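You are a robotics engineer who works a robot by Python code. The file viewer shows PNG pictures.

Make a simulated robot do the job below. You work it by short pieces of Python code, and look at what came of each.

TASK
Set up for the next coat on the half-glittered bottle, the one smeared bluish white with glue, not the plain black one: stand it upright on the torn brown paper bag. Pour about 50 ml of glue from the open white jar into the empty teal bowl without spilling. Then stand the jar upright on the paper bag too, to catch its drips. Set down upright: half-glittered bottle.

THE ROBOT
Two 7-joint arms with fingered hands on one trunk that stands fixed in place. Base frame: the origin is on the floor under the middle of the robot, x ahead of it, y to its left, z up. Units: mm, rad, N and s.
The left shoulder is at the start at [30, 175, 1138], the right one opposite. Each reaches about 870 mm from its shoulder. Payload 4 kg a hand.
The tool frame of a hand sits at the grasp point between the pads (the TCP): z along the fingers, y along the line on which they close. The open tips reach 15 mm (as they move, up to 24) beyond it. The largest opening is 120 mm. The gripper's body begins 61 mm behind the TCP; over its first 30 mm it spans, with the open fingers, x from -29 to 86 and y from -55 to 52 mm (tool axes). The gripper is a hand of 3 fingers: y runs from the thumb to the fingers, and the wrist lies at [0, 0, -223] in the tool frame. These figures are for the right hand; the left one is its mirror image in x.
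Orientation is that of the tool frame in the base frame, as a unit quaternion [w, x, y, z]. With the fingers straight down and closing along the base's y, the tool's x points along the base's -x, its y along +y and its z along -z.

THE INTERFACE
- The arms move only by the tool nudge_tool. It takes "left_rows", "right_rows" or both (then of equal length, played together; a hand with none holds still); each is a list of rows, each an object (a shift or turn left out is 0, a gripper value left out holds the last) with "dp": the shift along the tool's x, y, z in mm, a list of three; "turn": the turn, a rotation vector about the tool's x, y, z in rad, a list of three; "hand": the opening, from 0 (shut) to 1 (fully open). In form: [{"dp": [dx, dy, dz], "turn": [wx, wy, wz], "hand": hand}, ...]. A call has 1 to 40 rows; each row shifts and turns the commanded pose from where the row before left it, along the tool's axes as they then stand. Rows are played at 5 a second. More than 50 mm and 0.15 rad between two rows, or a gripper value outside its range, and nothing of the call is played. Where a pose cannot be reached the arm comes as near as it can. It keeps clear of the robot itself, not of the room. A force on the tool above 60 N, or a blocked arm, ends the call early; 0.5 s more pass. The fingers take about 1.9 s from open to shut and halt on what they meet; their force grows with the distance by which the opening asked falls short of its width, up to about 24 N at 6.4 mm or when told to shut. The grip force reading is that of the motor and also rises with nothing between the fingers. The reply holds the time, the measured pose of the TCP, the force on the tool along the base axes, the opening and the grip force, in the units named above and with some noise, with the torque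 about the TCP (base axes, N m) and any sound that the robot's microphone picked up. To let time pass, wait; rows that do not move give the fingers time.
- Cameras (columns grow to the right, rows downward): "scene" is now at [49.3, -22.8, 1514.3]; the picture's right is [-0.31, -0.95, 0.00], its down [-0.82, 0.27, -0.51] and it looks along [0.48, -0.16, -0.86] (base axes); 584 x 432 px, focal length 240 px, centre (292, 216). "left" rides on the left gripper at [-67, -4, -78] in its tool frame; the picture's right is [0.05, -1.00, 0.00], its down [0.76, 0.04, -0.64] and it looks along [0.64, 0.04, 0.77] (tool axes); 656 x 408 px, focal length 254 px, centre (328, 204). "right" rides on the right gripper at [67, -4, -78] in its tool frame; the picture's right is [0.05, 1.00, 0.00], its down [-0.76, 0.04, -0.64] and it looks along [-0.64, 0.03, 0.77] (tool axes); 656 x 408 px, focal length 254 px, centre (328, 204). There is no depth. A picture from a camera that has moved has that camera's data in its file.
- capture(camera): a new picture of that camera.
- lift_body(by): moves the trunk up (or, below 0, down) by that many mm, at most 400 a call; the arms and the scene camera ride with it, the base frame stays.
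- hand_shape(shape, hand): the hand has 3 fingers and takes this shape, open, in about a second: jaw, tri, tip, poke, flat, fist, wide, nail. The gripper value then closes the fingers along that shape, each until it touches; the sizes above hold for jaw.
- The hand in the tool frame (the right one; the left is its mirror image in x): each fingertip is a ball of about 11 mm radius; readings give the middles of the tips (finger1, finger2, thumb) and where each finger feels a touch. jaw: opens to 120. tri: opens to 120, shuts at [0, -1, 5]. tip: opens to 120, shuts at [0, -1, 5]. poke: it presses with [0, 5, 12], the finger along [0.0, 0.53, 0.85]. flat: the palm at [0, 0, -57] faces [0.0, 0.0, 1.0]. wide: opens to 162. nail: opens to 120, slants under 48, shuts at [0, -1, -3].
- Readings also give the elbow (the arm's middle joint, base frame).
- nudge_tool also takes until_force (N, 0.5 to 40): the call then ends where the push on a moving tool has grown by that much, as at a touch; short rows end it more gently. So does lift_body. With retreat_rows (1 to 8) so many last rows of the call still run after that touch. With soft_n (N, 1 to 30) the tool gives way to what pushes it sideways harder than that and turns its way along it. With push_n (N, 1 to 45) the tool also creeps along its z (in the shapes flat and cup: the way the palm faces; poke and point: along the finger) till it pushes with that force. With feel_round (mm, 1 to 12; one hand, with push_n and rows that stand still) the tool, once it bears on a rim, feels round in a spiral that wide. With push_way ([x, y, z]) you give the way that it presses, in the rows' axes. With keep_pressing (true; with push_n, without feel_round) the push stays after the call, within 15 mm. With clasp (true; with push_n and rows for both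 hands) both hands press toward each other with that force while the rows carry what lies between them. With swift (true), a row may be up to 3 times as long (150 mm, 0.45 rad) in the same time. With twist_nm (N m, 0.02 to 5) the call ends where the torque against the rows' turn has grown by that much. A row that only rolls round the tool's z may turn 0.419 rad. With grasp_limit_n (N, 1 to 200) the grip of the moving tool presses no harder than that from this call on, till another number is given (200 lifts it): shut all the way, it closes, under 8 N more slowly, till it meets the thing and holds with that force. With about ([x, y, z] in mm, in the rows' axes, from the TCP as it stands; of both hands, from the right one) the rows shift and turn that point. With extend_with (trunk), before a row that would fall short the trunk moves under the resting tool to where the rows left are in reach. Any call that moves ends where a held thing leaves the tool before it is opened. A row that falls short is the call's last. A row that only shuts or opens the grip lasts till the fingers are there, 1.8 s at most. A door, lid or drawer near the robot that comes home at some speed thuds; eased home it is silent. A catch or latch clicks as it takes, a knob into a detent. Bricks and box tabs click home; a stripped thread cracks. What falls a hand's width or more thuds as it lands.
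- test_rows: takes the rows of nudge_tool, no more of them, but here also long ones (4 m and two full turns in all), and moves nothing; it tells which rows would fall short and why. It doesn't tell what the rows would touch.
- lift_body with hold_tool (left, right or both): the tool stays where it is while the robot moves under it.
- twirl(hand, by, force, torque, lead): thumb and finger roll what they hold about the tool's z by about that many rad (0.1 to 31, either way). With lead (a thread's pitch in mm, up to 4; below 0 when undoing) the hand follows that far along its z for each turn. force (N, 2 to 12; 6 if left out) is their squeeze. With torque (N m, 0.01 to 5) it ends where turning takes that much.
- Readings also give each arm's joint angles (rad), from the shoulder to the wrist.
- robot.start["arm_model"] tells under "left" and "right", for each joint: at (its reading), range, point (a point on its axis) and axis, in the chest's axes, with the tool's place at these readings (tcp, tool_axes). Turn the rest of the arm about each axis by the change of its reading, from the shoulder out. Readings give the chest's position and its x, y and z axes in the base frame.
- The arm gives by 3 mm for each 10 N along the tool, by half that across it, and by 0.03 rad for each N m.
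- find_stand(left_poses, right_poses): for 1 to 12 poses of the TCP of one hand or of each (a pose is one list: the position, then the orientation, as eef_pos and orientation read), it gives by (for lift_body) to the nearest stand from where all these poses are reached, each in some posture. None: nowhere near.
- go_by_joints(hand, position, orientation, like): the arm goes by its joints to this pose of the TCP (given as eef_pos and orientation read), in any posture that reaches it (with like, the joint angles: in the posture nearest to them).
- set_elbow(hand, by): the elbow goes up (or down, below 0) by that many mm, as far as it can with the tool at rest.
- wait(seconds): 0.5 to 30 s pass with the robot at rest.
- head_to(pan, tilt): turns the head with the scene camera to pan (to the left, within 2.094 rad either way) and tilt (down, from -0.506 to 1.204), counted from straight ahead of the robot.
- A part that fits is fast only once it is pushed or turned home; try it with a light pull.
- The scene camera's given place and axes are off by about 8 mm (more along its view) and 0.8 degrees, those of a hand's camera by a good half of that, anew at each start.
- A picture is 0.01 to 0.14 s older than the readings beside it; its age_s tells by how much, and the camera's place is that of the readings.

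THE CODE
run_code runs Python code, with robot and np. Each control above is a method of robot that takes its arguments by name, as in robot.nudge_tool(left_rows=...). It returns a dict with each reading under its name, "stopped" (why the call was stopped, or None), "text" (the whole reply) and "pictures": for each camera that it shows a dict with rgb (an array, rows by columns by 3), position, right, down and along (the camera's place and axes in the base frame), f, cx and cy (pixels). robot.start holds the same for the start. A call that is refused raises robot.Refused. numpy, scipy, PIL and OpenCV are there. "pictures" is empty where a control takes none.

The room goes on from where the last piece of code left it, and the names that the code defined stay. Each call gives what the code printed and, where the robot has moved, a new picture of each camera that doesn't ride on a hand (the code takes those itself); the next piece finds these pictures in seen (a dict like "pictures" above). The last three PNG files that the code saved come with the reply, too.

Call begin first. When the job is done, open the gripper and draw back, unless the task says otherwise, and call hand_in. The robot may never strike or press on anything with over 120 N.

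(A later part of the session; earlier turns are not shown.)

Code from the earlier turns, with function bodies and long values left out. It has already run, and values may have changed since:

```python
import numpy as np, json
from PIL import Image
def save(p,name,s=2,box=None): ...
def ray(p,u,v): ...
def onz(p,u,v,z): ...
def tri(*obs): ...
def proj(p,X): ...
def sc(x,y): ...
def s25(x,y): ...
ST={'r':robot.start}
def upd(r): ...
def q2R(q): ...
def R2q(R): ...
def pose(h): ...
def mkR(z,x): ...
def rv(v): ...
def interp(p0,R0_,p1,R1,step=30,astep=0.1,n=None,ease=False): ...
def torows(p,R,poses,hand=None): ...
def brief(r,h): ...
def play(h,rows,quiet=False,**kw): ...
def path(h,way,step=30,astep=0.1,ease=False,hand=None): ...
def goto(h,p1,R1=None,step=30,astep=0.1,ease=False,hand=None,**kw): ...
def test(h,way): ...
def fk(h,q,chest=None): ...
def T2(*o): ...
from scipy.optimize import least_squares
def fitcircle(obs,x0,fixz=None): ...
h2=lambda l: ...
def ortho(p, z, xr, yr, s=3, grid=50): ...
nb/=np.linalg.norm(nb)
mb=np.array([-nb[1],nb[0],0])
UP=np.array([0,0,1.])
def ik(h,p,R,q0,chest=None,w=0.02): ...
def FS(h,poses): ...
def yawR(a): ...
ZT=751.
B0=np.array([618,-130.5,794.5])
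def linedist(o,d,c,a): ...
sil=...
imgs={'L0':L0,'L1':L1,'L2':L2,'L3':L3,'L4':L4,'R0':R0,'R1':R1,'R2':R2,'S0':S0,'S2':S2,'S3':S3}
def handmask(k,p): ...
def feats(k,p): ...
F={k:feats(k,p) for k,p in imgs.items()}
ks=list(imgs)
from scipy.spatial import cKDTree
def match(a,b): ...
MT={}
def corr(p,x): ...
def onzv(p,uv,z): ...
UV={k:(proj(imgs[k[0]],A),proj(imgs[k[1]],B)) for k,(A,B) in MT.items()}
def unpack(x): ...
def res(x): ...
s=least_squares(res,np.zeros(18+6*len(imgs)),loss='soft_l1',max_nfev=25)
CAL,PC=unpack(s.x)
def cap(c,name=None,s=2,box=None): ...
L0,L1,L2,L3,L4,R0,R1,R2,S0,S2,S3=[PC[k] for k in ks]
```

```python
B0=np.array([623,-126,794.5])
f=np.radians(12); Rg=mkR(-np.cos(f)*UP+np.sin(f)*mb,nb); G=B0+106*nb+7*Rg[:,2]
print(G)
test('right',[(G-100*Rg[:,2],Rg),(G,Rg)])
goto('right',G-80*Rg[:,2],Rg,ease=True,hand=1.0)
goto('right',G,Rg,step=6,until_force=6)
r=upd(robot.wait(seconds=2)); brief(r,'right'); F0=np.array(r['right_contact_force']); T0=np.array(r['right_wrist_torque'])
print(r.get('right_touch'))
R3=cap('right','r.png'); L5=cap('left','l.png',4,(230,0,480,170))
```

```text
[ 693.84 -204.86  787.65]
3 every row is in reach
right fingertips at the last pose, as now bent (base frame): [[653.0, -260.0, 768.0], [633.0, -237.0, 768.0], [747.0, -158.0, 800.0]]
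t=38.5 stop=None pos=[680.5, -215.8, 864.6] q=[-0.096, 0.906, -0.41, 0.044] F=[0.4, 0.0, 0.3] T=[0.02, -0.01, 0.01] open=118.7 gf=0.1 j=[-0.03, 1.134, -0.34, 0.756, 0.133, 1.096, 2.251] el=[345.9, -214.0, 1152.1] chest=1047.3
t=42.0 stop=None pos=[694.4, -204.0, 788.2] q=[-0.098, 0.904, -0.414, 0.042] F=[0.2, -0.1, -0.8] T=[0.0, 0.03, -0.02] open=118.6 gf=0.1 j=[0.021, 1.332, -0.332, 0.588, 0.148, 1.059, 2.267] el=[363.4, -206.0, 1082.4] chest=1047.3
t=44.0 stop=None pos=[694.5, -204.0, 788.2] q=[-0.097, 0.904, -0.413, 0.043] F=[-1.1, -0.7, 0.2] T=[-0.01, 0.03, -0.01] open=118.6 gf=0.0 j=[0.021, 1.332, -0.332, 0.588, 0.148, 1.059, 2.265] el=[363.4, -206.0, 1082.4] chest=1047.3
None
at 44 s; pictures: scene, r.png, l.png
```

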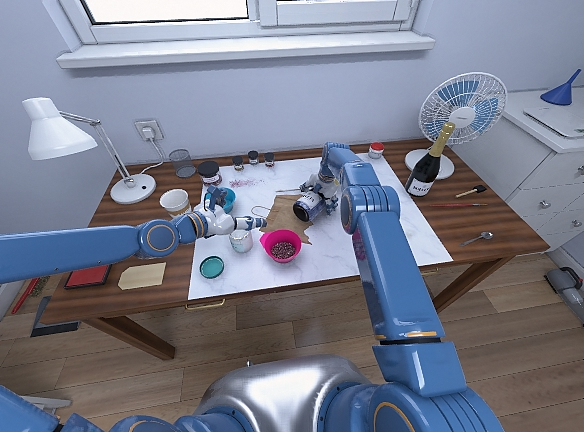

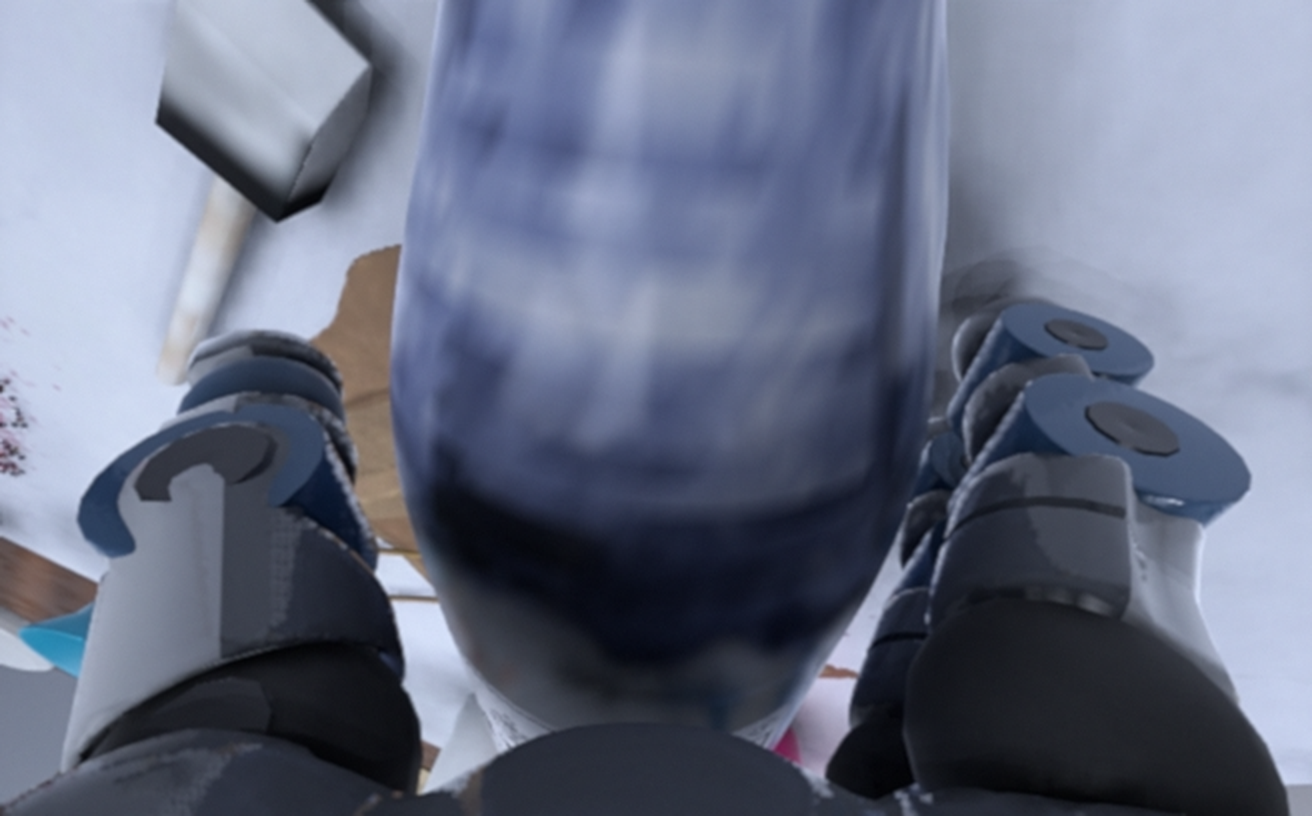

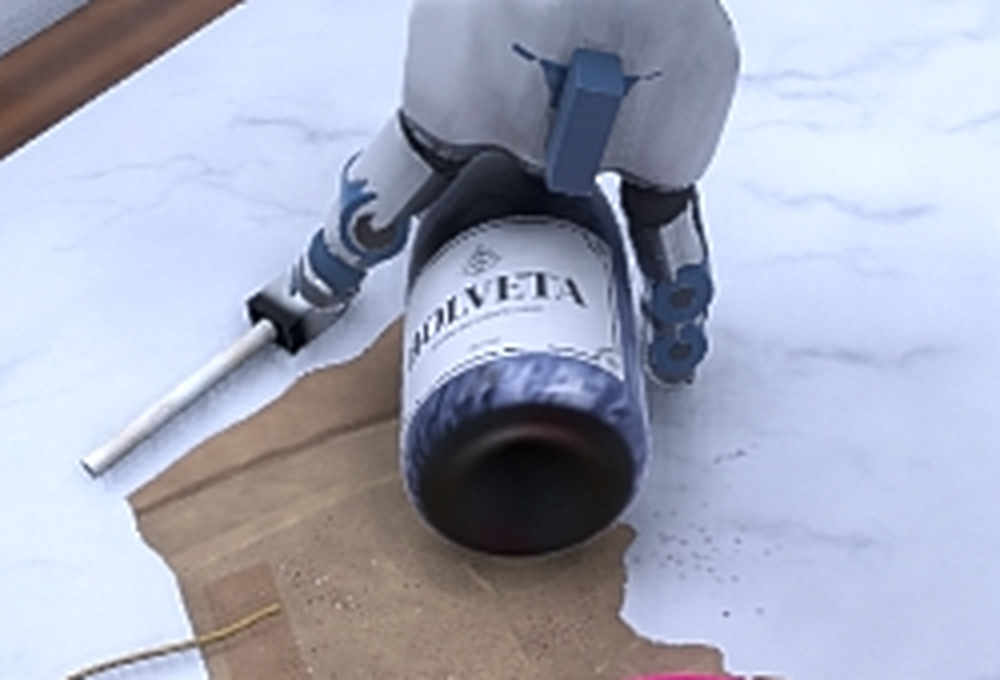

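```python
r=play('right',[{'hand':0.8},{'hand':0.0},{},{}])
print(r['right_fingertips'],r.get('right_touch'))
p,R=pose('right')
r=goto('right',p+[-2,0,15],R,step=3)
r=upd(robot.wait(seconds=2)); brief(r,'right'); print(r['right_fingertips'],r.get('right_touch'))
p,R=pose('right'); print('F tool',R.T@np.array(r['right_contact_force']),'T tool',R.T@np.array(r['right_wrist_torque']))
R4=cap('right','r.png',1.5); L6=cap('left','l.png',4,(230,0,480,170))
```

```text
t=47.4 stop=None pos=[694.6, -204.6, 786.7] q=[-0.097, 0.904, -0.414, 0.042] F=[2.2, 0.1, -2.9] T=[0.0, 0.02, -0.02] open=75.7 gf=24.1 j=[0.019, 1.33, -0.333, 0.593, 0.148, 1.058, 2.267] el=[359.1, -206.8, 1086.7] chest=1047.2
[[15.1, 50.4, 4.9], [-14.9, 53.2, 4.9], [-1.0, -48.3, 3.1]] [[14.9, 43.4, 3.0], [-15.1, 45.1, 3.0], [-1.4, -40.1, 0.5]]
t=49.8 stop=None pos=[690.9, -203.1, 804.2] q=[-0.094, 0.905, -0.413, 0.041] F=[0.2, 0.0, -14.7] T=[-0.09, -0.15, -0.01] open=76.1 gf=24.2 j=[-0.002, 1.279, -0.337, 0.651, 0.145, 1.056, 2.269] el=[357.9, -205.8, 1100.5] chest=1047.3
t=51.8 stop=None pos=[691.1, -203.2, 804.1] q=[-0.094, 0.905, -0.413, 0.041] F=[0.6, 0.6, -12.9] T=[-0.06, -0.14, 0.0] open=76.1 gf=23.8 j=[0.0, 1.279, -0.337, 0.651, 0.145, 1.056, 2.269] el=[357.9, -205.8, 1100.5] chest=1047.3
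[[14.9, 50.3, 5.1], [-14.9, 53.2, 4.9], [-1.0, -48.3, 3.1]] [[13.6, 43.0, 2.7], [-14.5, 45.2, 3.3], [-1.9, -39.8, 1.1]]
F tool [-0.02  1.8  12.8 ] T tool [ 0.07  0.13 -0.03]
at 52 s; pictures: scene, r.png, l.png
```

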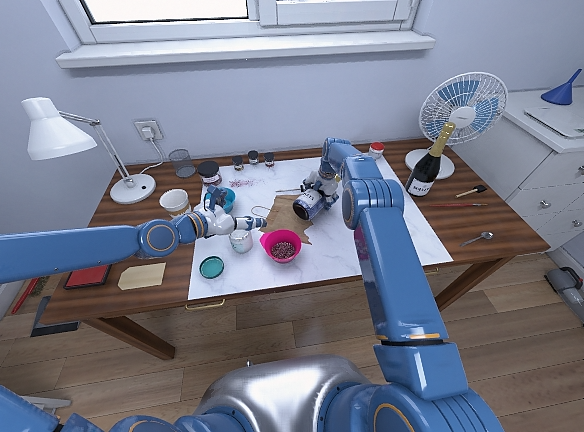

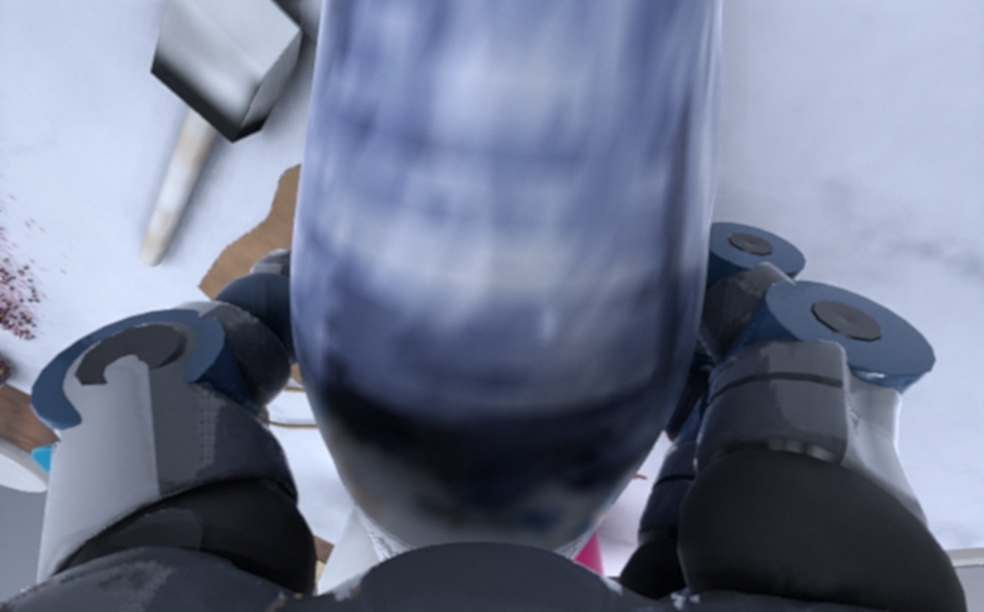

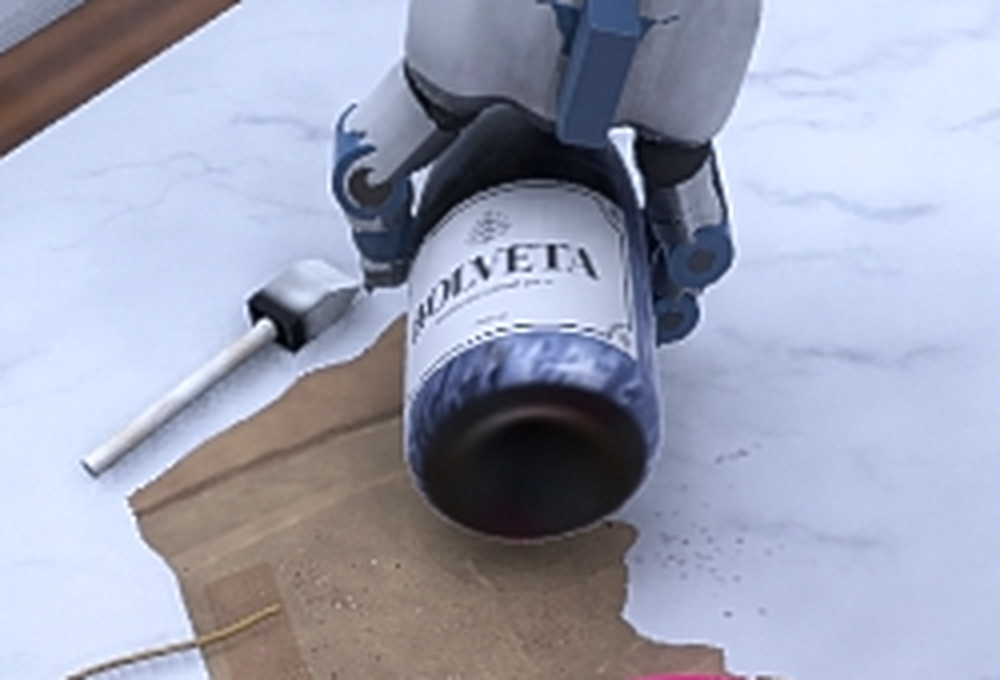

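```python
p,R=pose('right')
r=goto('right',p+[-3,0,15],R,step=3)
r=upd(robot.wait(seconds=2)); brief(r,'right'); print(r['right_fingertips'],r.get('right_touch'))
p,R=pose('right'); print('F tool',R.T@np.array(r['right_contact_force']),'T tool',R.T@np.array(r['right_wrist_torque']))
R5=cap('right'); L7=cap('left','l.png',4,(230,0,480,170))
Image.fromarray(np.vstack([np.hstack([R3['rgb'],R4['rgb']]),np.hstack([R5['rgb'],np.abs(R5['rgb'].astype(int)-R4['rgb']).clip(0,63).astype('uint8')*4])])).save('r.png')
save(cap('scene'),'s.png',6,(260,150,380,250))
```

```text
t=53.3 stop=None pos=[690.0, -204.2, 820.1] q=[-0.095, 0.905, -0.413, 0.041] F=[-0.5, 0.6, -13.2] T=[-0.08, -0.11, 0.03] open=76.1 gf=23.5 j=[-0.016, 1.239, -0.34, 0.691, 0.143, 1.058, 2.271] el=[354.0, -207.4, 1116.7] chest=1047.3
t=55.3 stop=None pos=[689.9, -204.2, 819.8] q=[-0.094, 0.905, -0.413, 0.041] F=[-0.2, -0.1, -14.0] T=[-0.04, -0.12, 0.02] open=76.1 gf=24.1 j=[-0.016, 1.239, -0.34, 0.691, 0.143, 1.059, 2.271] el=[354.0, -207.4, 1116.7] chest=1047.3
[[14.9, 50.3, 5.1], [-14.9, 53.2, 4.9], [-1.0, -48.3, 3.1]] [[14.0, 43.1, 2.9], [-14.7, 45.5, 3.2], [-1.4, -39.7, 0.6]]
F tool [-0.01  3.07 13.66] T tool [ 0.06  0.1  -0.04]
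at 55 s; pictures: scene, l.png, r.png, s.png
```

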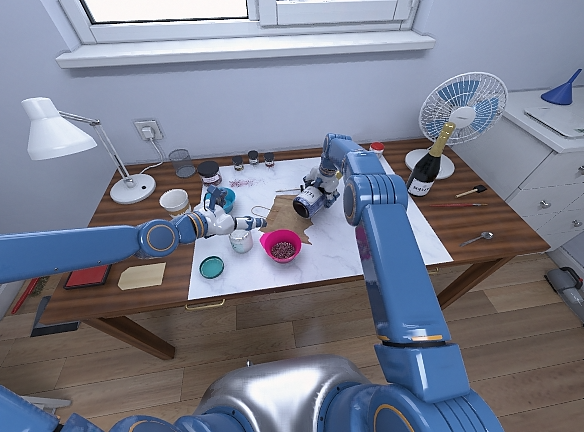

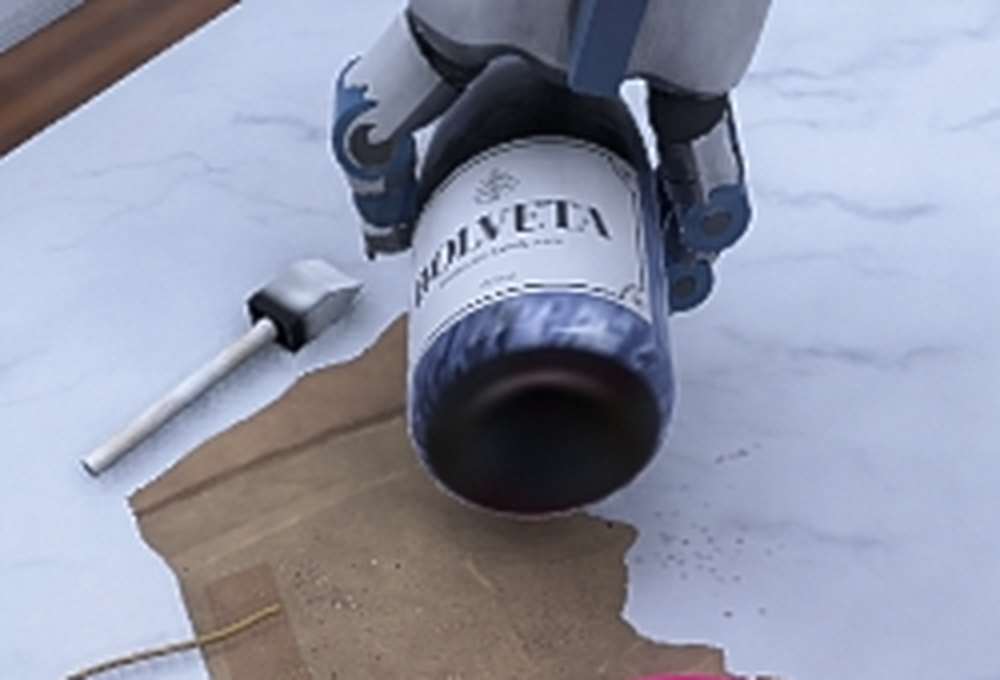

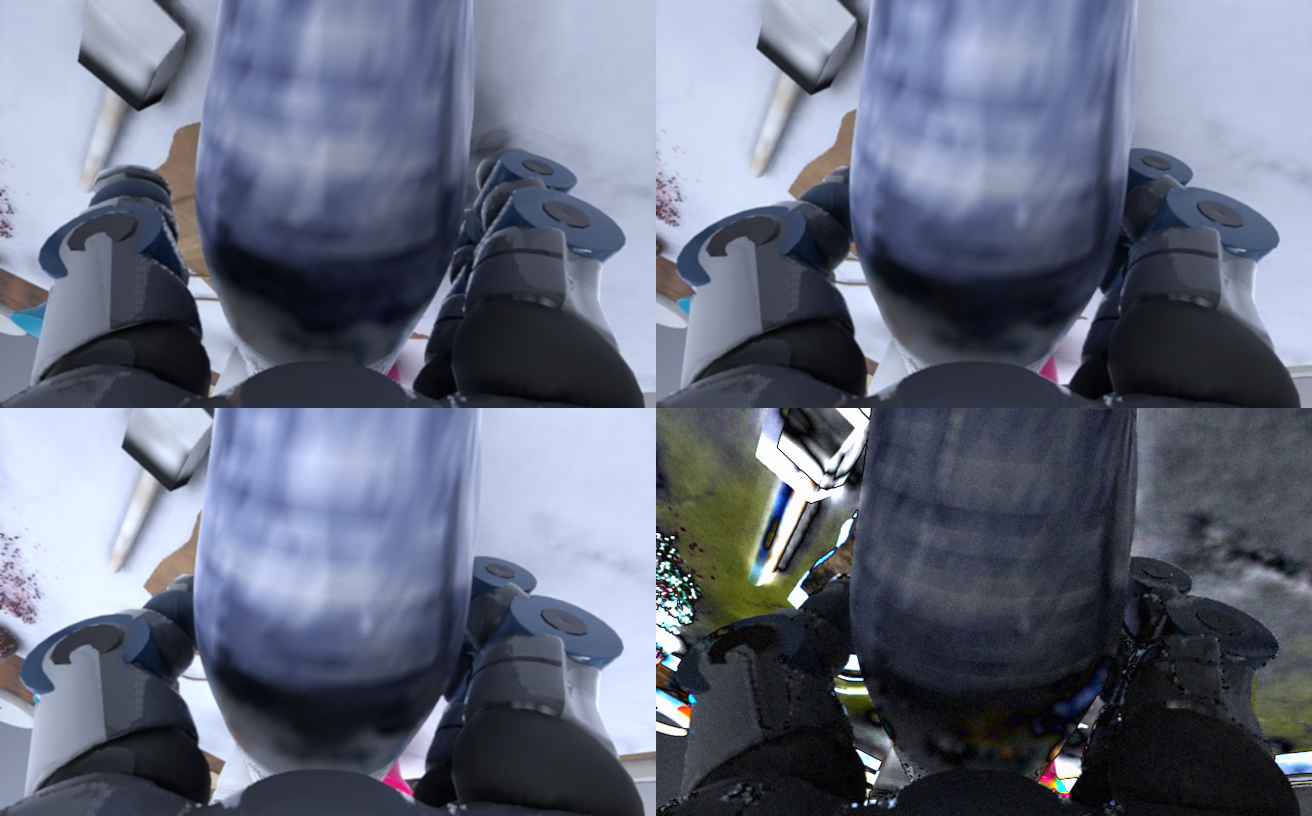

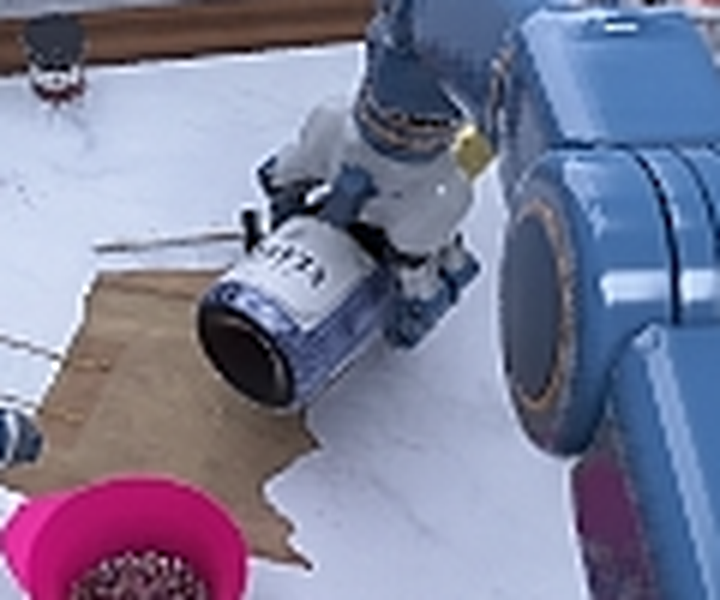

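```python
def Rb(yaw,pitch):
    y=np.radians(yaw);t=np.radians(pitch); d=np.array([np.cos(y),np.sin(y),0])
    return mkR(np.sin(t)*d-np.cos(t)*UP,np.cos(t)*d+np.sin(t)*UP)
p,R=pose('right')
way=[([665,-225,865],R),([650,-270,890],Rb(-25,20)),([650,-280,895],Rb(5,55)),([650,-270,890],Rb(25,90))]
test('right',way+[([700,-155,880],Rb(35,90)),([700,-155,850],Rb(35,90))])
r=play('right',path('right',way[:2],12,0.06,ease=True)); print(r['right_fingertips'],r.get('right_touch'))
R6=cap('right','r.png',1.5); L8=cap('left','l.png',2)
```

```text
12 every row is in reach
right fingertips at the last pose, as now bent (base frame): [[732.0, -193.0, 865.0], [734.0, -195.0, 835.0], [674.0, -114.0, 849.0]]
t=59.9 stop=None pos=[648.9, -270.3, 888.6] q=[0.036, 0.961, -0.214, 0.169] F=[0.0, 0.0, -13.3] T=[-0.01, -0.16, 0.0] open=76.6 gf=23.9 j=[-0.187, 0.871, -0.459, 1.29, -0.173, 0.667, 2.014] el=[303.2, -206.7, 1236.5] chest=1045.2
[[14.9, 50.3, 5.1], [-15.9, 51.9, 4.8], [-1.0, -48.3, 3.1]] [[14.0, 42.2, 3.4], [-16.4, 45.2, 4.2], [-0.9, -40.4, 0.7]]
at 60 s; pictures: scene, r.png, l.png
```

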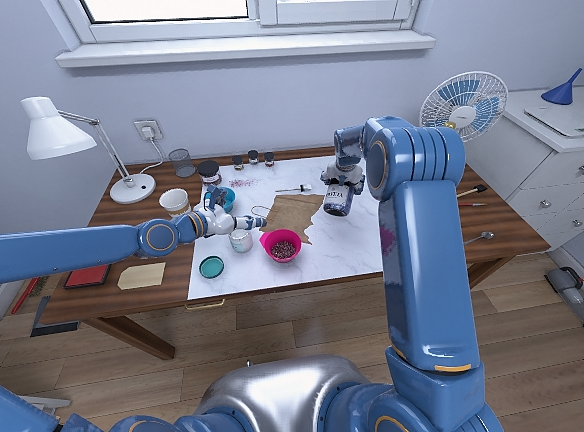

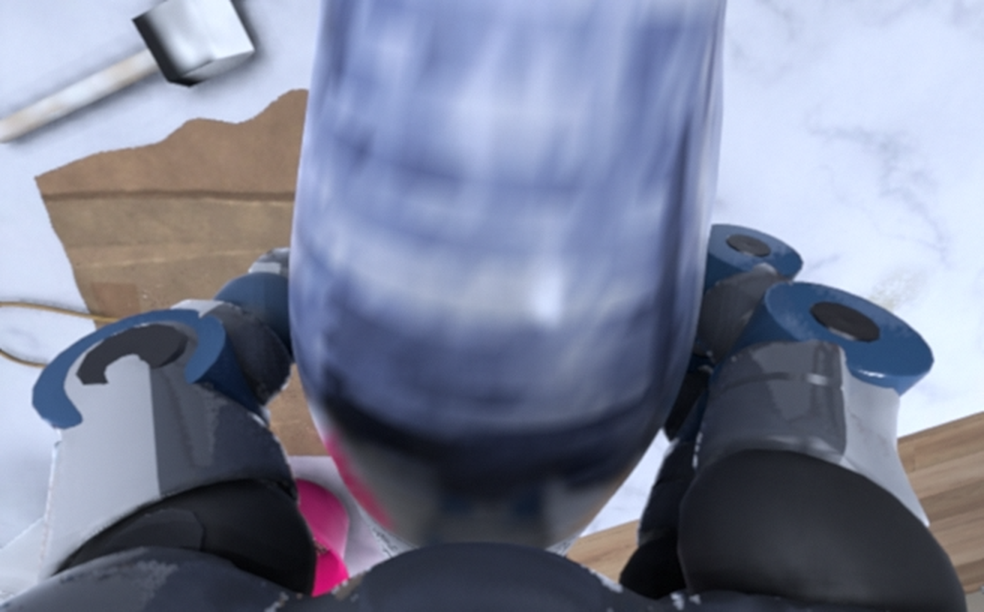

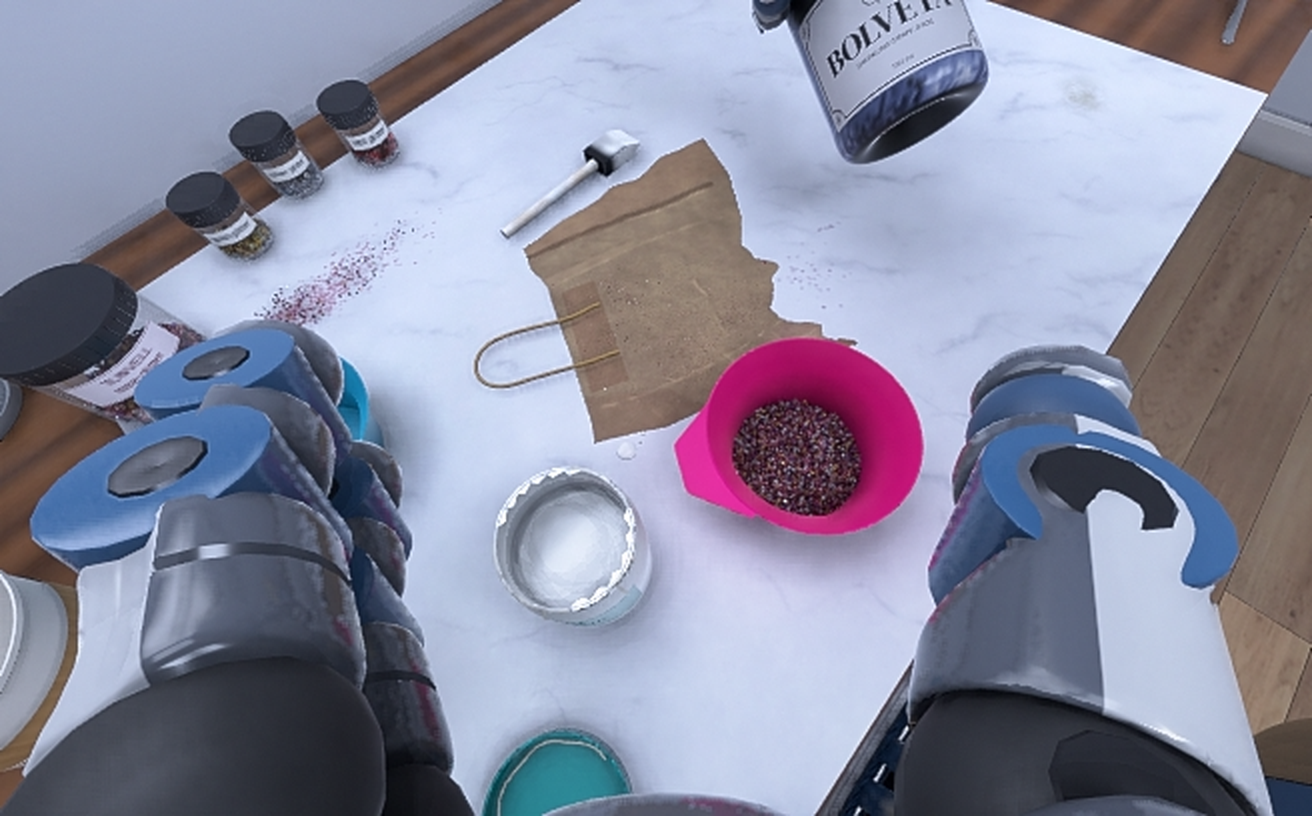

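```python
r=play('right',path('right',way[2:3],12,0.06,ease=True)); print(r['right_fingertips'],r.get('right_touch'))
r=play('right',path('right',way[3:4],12,0.06,ease=True)); print(r['right_fingertips'],r.get('right_touch'))
Rw2=mkR([0.45,-0.88,0.1],[0,0,-1])
test('left',[([500,60,990],Rw2)])
goto('left',[500,60,990],Rw2,ease=True)
r=upd(robot.wait(seconds=0.5)); brief(r,'right')
R7=cap('right','r.png',1.5); L9=cap('left','l.png',2)
Image.fromarray(ortho(L8,752,(480,830),(-280,80),3)).save('a.png')
```

```text
t=64.1 stop=None pos=[651.5, -278.4, 907.0] q=[-0.015, 0.884, 0.042, 0.465] F=[0.8, 2.2, 5.1] T=[-0.23, -0.26, -0.04] open=47.1 gf=23.5 j=[0.065, 0.674, -0.26, 1.805, -0.525, -0.365, 1.703] el=[265.2, -279.5, 1262.4] chest=1048.6
[[14.6, 24.5, 1.8], [-15.8, 42.5, 4.8], [-0.6, -29.2, 1.2]] [[17.5, 29.3, -46.1], [-17.4, 35.9, 2.9], [-5.9, -22.1, -1.1]]
t=68.1 stop=None pos=[642.4, -266.0, 909.0] q=[-0.133, 0.717, 0.157, 0.666] F=[-17.2, 6.0, 54.1] T=[-1.88, 3.32, -0.93] open=24.1 gf=23.9 j=[0.389, 0.864, -0.124, 1.737, -0.99, -1.087, 1.745] el=[281.6, -341.7, 1189.0] chest=1048.3
[[14.8, 12.5, 0.3], [-11.4, 22.7, 1.4], [-0.2, -20.4, 1.7]] [None, [-17.6, 33.0, -39.3], [-3.6, -22.4, -11.6]]
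2 every row is in reach
left fingertips at the last pose, as now bent (base frame): [[570.0, 88.0, 1004.0], [571.0, 85.0, 974.0], [442.0, 23.0, 990.0]]
t=71.3 stop=None pos=[506.0, 57.4, 988.4] q=[0.633, 0.349, 0.573, -0.386] F=[0.0, 0.4, -0.1] T=[-0.04, -0.01, 0.0] open=119.9 gf=0.1 j=[1.239, 1.71, 1.508, 2.049, -0.859, 0.353, 0.52] el=[168.9, 440.1, 897.6] chest=1047.8
t=71.8 stop=None pos=[642.5, -265.8, 908.9] q=[-0.134, 0.716, 0.158, 0.667] F=[-15.7, 5.7, 53.4] T=[-1.89, 3.19, -0.84] open=24.1 gf=24.3 j=[0.389, 0.864, -0.122, 1.737, -0.991, -1.089, 1.745] el=[281.6, -341.7, 1189.0] chest=1047.8
at 72 s; pictures: scene, r.png, l.png, a.png
```

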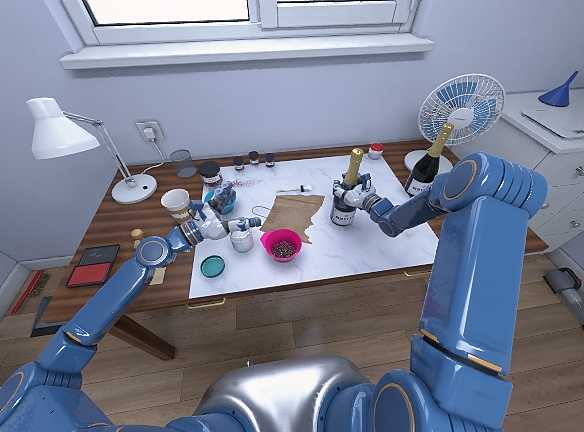

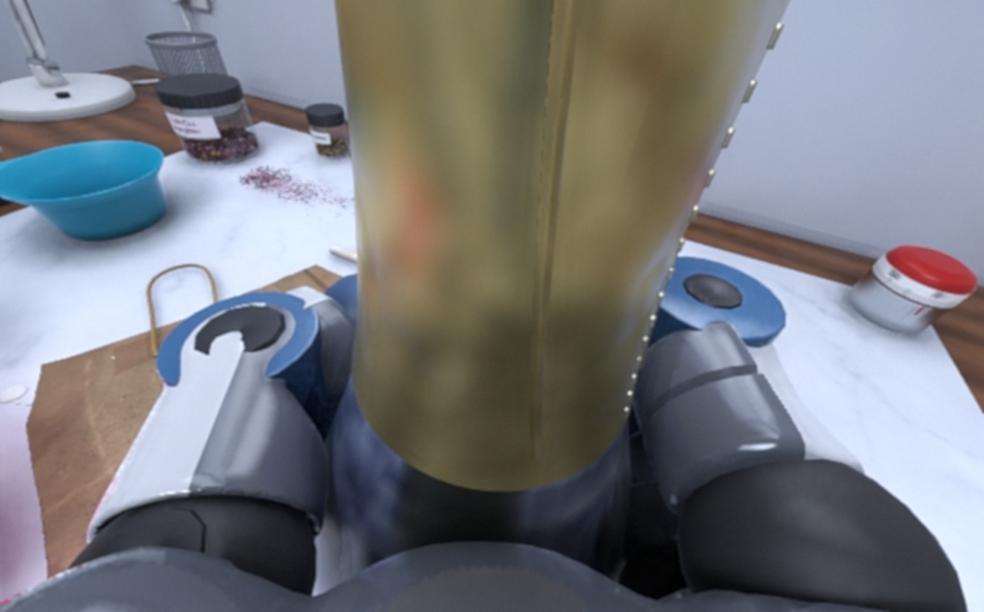

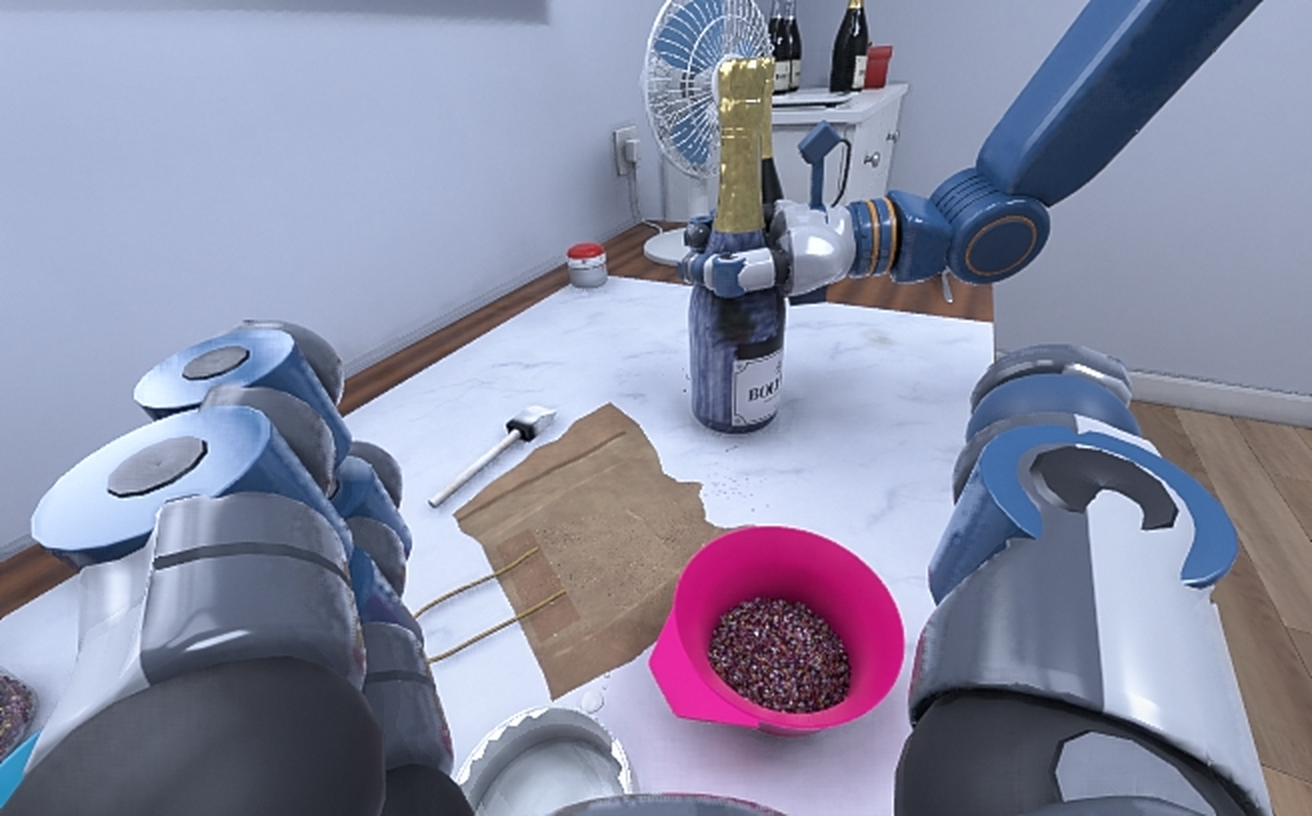

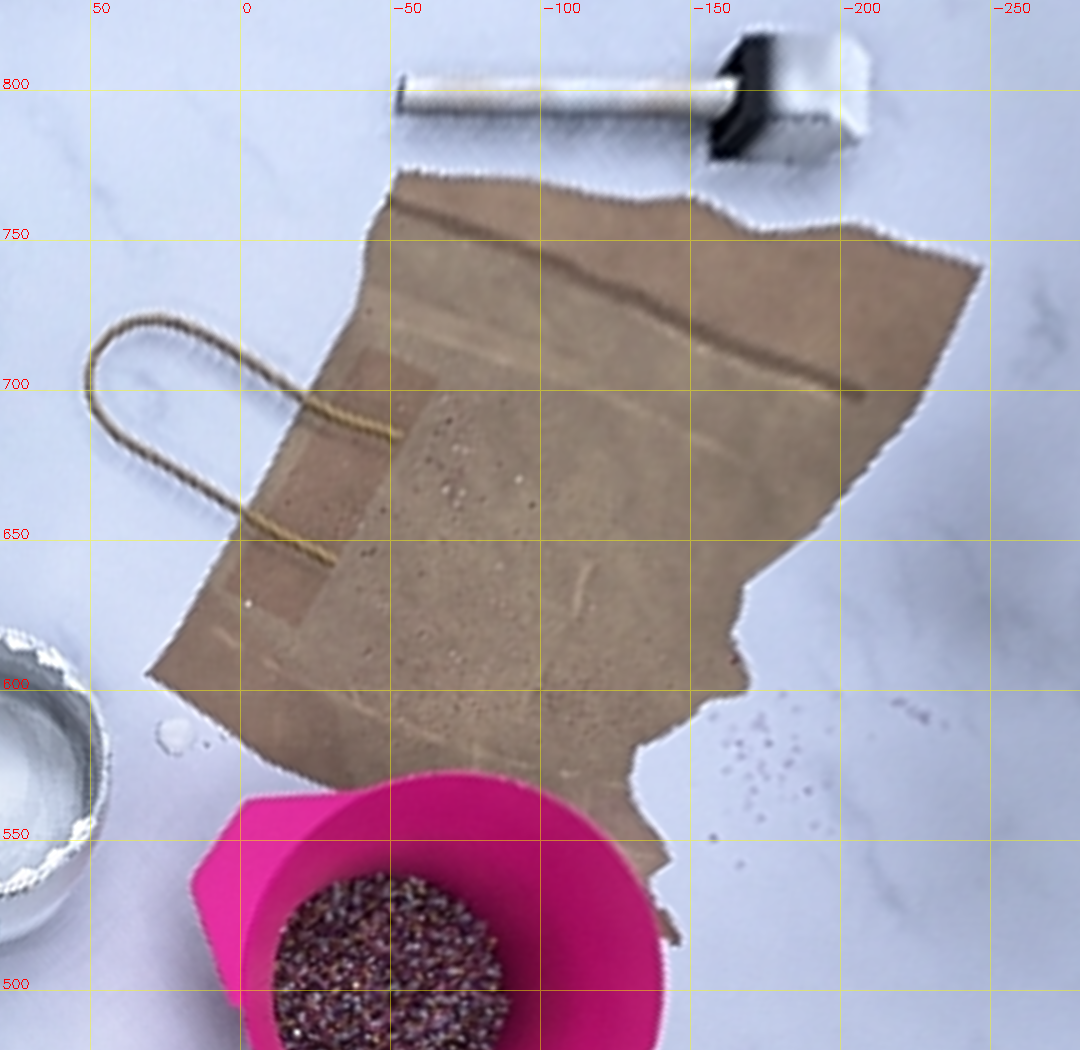

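```python
print(ST['r']['text'])
for i in range(8):
    r=ST['r']; Fb=np.array(r['right_contact_force']); p,R=pose('right')
    if Fb[2]<3: break
    d=R.T@Fb*np.array([0.15,0.15,0.3])*0.6
    if np.linalg.norm(d)<1.2: d*=1.2/np.linalg.norm(d)
    r=play('right',[{'dp':list(map(float,d/2))}]*2+[{},{}])
print(r['right_fingertips'],r.get('right_touch'))
L10=cap('left','l.png',4,(280,10,480,240))
```

```text
time: 71.8
left_eef_pos: [505.7, 57.3, 988.5]
left_orientation: [0.633, 0.349, 0.573, -0.386]
left_contact_force: [-0.1, -0.4, 0.0]
left_mean force: [0.35, 0.04, 0.1]
left_wrist_torque: [0.0, 0.02, 0.0]
left_opening: 119.9
left_gripper_force: 0.1
left_shape: jaw
left_fingertips: [[-14.8, 70.9, 5.1], [14.1, 70.9, 5.0], [-0.7, -72.2, 3.0]]
left_joint angles: [1.239, 1.71, 1.508, 2.049, -0.859, 0.351, 0.52]
left_elbow: [168.9, 440.1, 897.6]
right_eef_pos: [642.5, -265.8, 908.9]
right_orientation: [-0.134, 0.716, 0.158, 0.667]
right_contact_force: [-15.7, 5.7, 53.4]
right_mean force: [-16.51, 5.48, 52.36]
right_wrist_torque: [-1.89, 3.19, -0.84]
right_opening: 24.1
right_gripper_force: 24.3
right_shape: jaw
right_fingertips: [[14.8, 12.5, 0.3], [-11.4, 22.7, 1.4], [-0.2, -20.4, 1.7]]
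right_touch: [-, [-17.5, 33.0, -38.8], [-4.0, -22.3, -12.0]]
right_joint angles: [0.389, 0.864, -0.122, 1.737, -0.991, -1.089, 1.745]
right_elbow: [281.6, -341.7, 1189.0]
trunk travel left (down, up): [-110.0, 430.0]
chest position: [-5.0, 2.5, 1047.8]
chest axes: [[1.0, 0.0, 0.0056], [0.0, 1.0, -0.0026], [-0.0056, 0.0026, 1.0]]
head pan, tilt: [-0.15, 0.852]
t=72.7 stop=None pos=[641.5, -266.9, 909.1] q=[-0.138, 0.713, 0.157, 0.669] F=[-12.0, 4.7, 43.3] T=[-1.72, 2.72, -0.66] open=24.1 gf=23.9 j=[0.396, 0.864, -0.12, 1.74, -0.998, -1.103, 1.749] el=[282.9, -344.4, 1189.0] chest=1047.5
t=73.6 stop=None pos=[641.0, -267.2, 909.6] q=[-0.14, 0.71, 0.158, 0.672] F=[-8.4, 4.6, 38.5] T=[-1.53, 2.36, -0.6] open=24.1 gf=24.1 j=[0.4, 0.864, -0.117, 1.74, -1.004, -1.112, 1.749] el=[285.3, -344.5, 1184.9] chest=1047.6
t=74.5 stop=None pos=[639.4, -268.4, 910.7] q=[-0.142, 0.707, 0.157, 0.674] F=[-5.3, 3.7, 31.1] T=[-1.35, 1.95, -0.42] open=24.1 gf=24.1 j=[0.405, 0.864, -0.115, 1.742, -1.011, -1.124, 1.749] el=[283.9, -344.3, 1188.8] chest=1048.3
t=75.4 stop=None pos=[638.3, -269.2, 910.6] q=[-0.144, 0.705, 0.157, 0.676] F=[-5.1, 2.9, 27.5] T=[-1.2, 1.75, -0.38] open=24.1 gf=24.1 j=[0.41, 0.864, -0.113, 1.742, -1.012, -1.131, 1.751] el=[284.0, -349.0, 1183.6] chest=1048.3
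t=76.4 stop=None pos=[638.0, -269.6, 911.1] q=[-0.146, 0.704, 0.157, 0.677] F=[-3.5, 3.2, 23.3] T=[-1.06, 1.45, -0.3] open=24.1 gf=24.2 j=[0.412, 0.864, -0.113, 1.744, -1.016, -1.138, 1.751] el=[284.0, -349.0, 1183.6] chest=1048.1
t=77.3 stop=None pos=[637.0, -269.8, 912.4] q=[-0.147, 0.702, 0.156, 0.679] F=[-3.1, 1.8, 19.0] T=[-0.92, 1.16, -0.19] open=24.2 gf=24.0 j=[0.415, 0.864, -0.112, 1.745, -1.019, -1.143, 1.752] el=[281.2, -348.1, 1185.8] chest=1048.0
t=78.2 stop=None pos=[637.0, -269.6, 912.6] q=[-0.148, 0.701, 0.156, 0.68] F=[-2.5, 1.5, 17.1] T=[-0.88, 1.11, -0.19] open=24.2 gf=23.4 j=[0.417, 0.864, -0.11, 1.745, -1.019, -1.147, 1.751] el=[281.2, -348.1, 1185.8] chest=1046.9
t=79.1 stop=None pos=[638.2, -269.4, 913.8] q=[-0.15, 0.699, 0.155, 0.682] F=[-1.7, 2.3, 13.2] T=[-0.61, 0.79, -0.15] open=24.1 gf=24.3 j=[0.419, 0.866, -0.108, 1.745, -1.021, -1.152, 1.754] el=[276.1, -350.2, 1183.4] chest=1046.8
[[14.8, 12.5, 0.3], [-13.2, 22.6, 3.5], [-0.2, -20.4, 1.7]] [[11.8, 19.5, -18.7], [-17.7, 32.1, -38.8], [-5.1, -22.0, -12.2]]
at 79 s; pictures: scene, l.png
```

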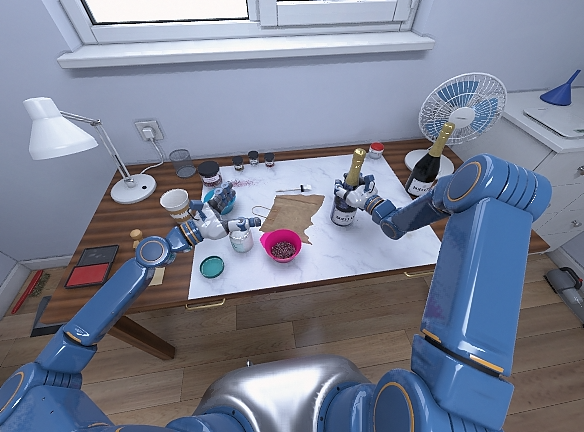

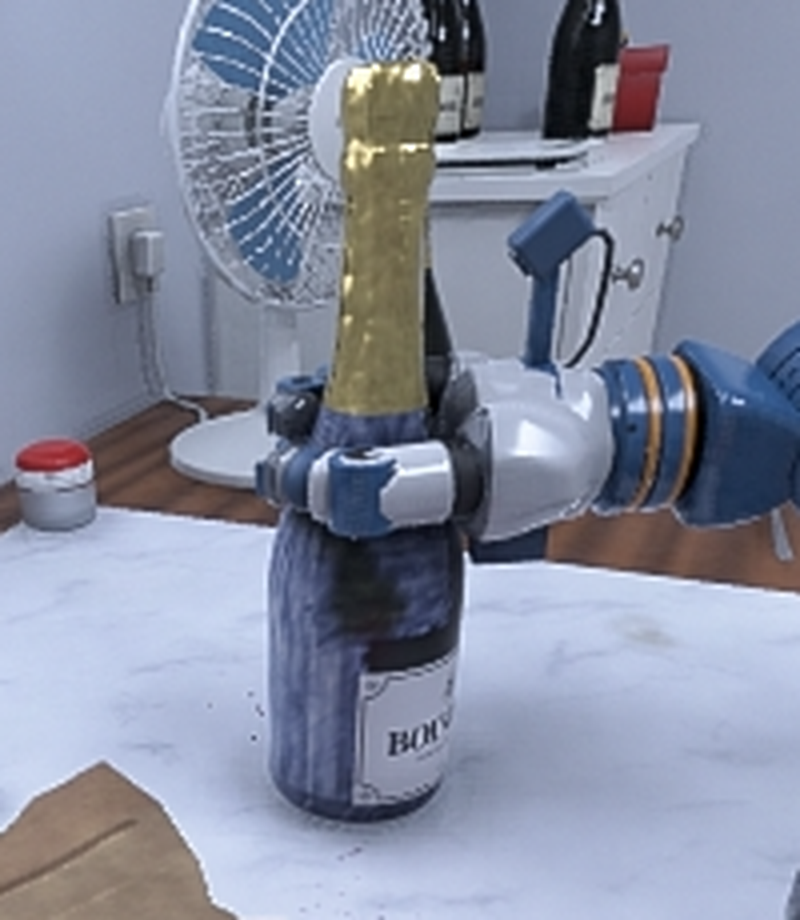

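```python
S4=cap('scene','s.png',10,(315,135,395,240))
print(onz(L10,280+357/4,10+785/4,ZT))
r=upd(robot.wait(seconds=1)); print(r['right_mean force'])
```

```text
[ 608.51 -277.68  751.  ]
[-1.84, 2.82, 13.97]
at 80 s; pictures: scene, s.png
```

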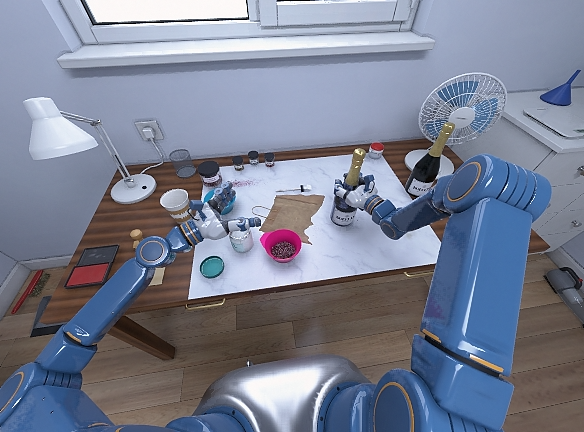

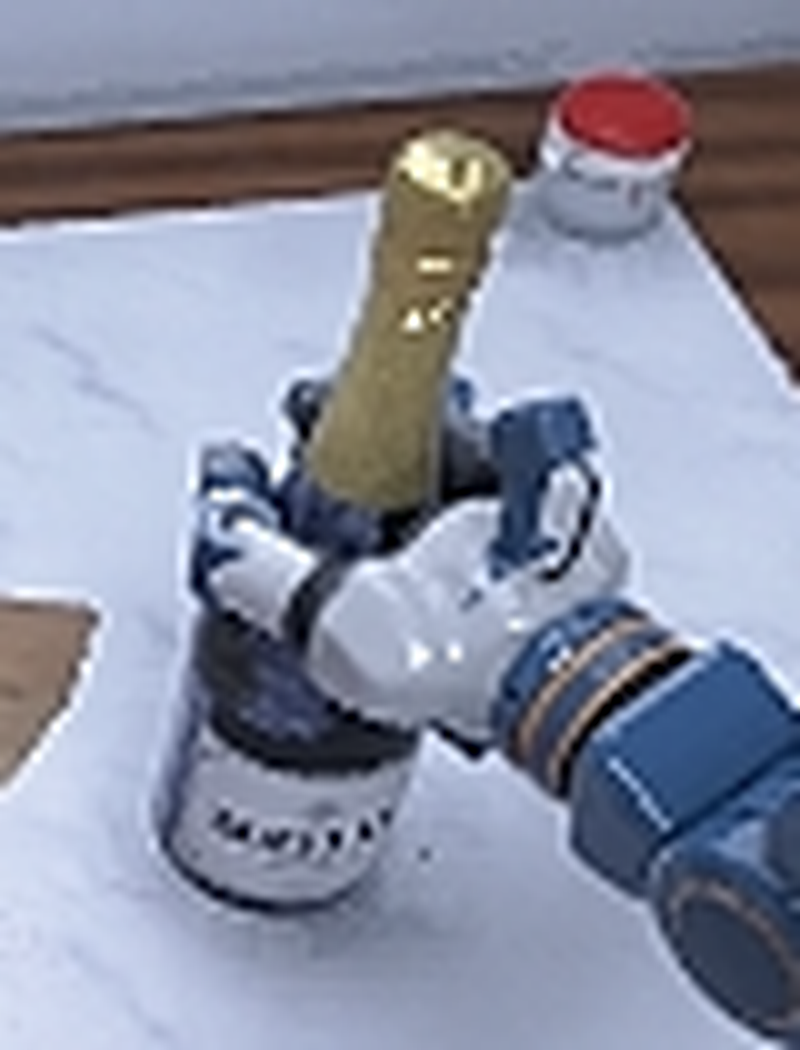

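```python
lc=lambda x,y:(280+x/4,10+y/4); s4=lambda x,y:(315+x/10,135+y/10)
top=tri((L10,*lc(390,63)),(S4,*s4(450,165))); print('top',top)
foil=tri((L10,*lc(377,408)),(S4,*s4(375,465))); print('foil',foil)
base=tri((L10,*lc(355,772)),(S4,*s4(268,812))); print('base',base)
a=top[0]-base[0]; print(a,np.degrees(np.arccos(a[2]/np.linalg.norm(a))))
```

```text
top (array([ 608.32, -285.48, 1047.6 ]), [0.8, 0.8])
foil (array([ 609.76, -286.75,  933.31]), [1.0, 1.0])
base (array([ 612.44, -279.61,  759.77]), [3.1, 3.1])
[ -4.12  -5.87 287.83] 1.4276107581802586
at 80 s; pictures: none, as the robot has not moved
```

```python
for i in range(6):
    r=ST['r']; Fb=np.array(r.get('right_mean force',r['right_contact_force'])); p,R=pose('right')
    if Fb[2]<3: break
    d=R.T@Fb*np.array([0.15,0.15,0.3])*0.9
    if np.linalg.norm(d)<1.2: d*=1.2/np.linalg.norm(d)
    r=play('right',[{'dp':list(map(float,d/2))}]*2+[{},{},{}])
r=play('right',[{'hand':h} for h in [0.2,0.24,0.28,0.33,0.4,0.5,0.65,0.8,1.0]]+[{},{}])
print(r['right_fingertips'],r.get('right_touch'))
L11=cap('left','l.png',4,(280,10,480,240))
```

```text
t=81.4 stop=None pos=[638.5, -269.4, 912.6] q=[-0.152, 0.697, 0.153, 0.684] F=[-1.8, 3.3, 11.2] T=[-0.49, 0.65, -0.18] open=24.7 gf=24.6 j=[0.421, 0.867, -0.105, 1.745, -1.019, -1.159, 1.754] el=[280.9, -350.9, 1183.8] chest=1047.9
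t=82.5 stop=None pos=[637.6, -268.2, 914.2] q=[-0.154, 0.695, 0.154, 0.685] F=[-0.1, 2.1, 8.9] T=[-0.39, 0.42, -0.06] open=24.6 gf=23.8 j=[0.422, 0.869, -0.103, 1.744, -1.021, -1.164, 1.752] el=[280.9, -350.9, 1183.8] chest=1047.9
t=83.6 stop=None pos=[637.5, -268.2, 914.3] q=[-0.155, 0.694, 0.154, 0.686] F=[0.2, 2.3, 6.3] T=[-0.37, 0.41, -0.08] open=24.6 gf=24.1 j=[0.424, 0.869, -0.101, 1.745, -1.021, -1.166, 1.752] el=[280.9, -350.9, 1183.8] chest=1047.9
t=84.8 stop=None pos=[637.3, -268.0, 914.4] q=[-0.155, 0.695, 0.153, 0.686] F=[1.1, 1.0, 4.2] T=[-0.3, 0.3, -0.04] open=25.4 gf=24.2 j=[0.424, 0.867, -0.101, 1.747, -1.021, -1.166, 1.752] el=[282.7, -347.5, 1184.5] chest=1047.7
t=85.8 stop=None pos=[637.9, -267.7, 914.4] q=[-0.154, 0.696, 0.152, 0.685] F=[-0.6, 1.5, 2.8] T=[-0.29, 0.31, -0.07] open=25.4 gf=23.7 j=[0.422, 0.867, -0.099, 1.747, -1.019, -1.162, 1.754] el=[280.8, -349.4, 1185.2] chest=1047.7
t=92.5 stop=None pos=[639.1, -267.1, 916.5] q=[-0.153, 0.693, 0.15, 0.688] F=[-3.0, -1.0, 2.6] T=[-0.08, 0.23, 0.0] open=119.6 gf=0.0 j=[0.424, 0.867, -0.096, 1.747, -1.016, -1.168, 1.749] el=[276.3, -350.1, 1184.8] chest=1047.8
[[15.1, 71.5, 5.1], [-14.5, 70.6, 4.7], [-0.5, -71.0, 2.7]] None
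at 93 s; pictures: scene, l.png
```

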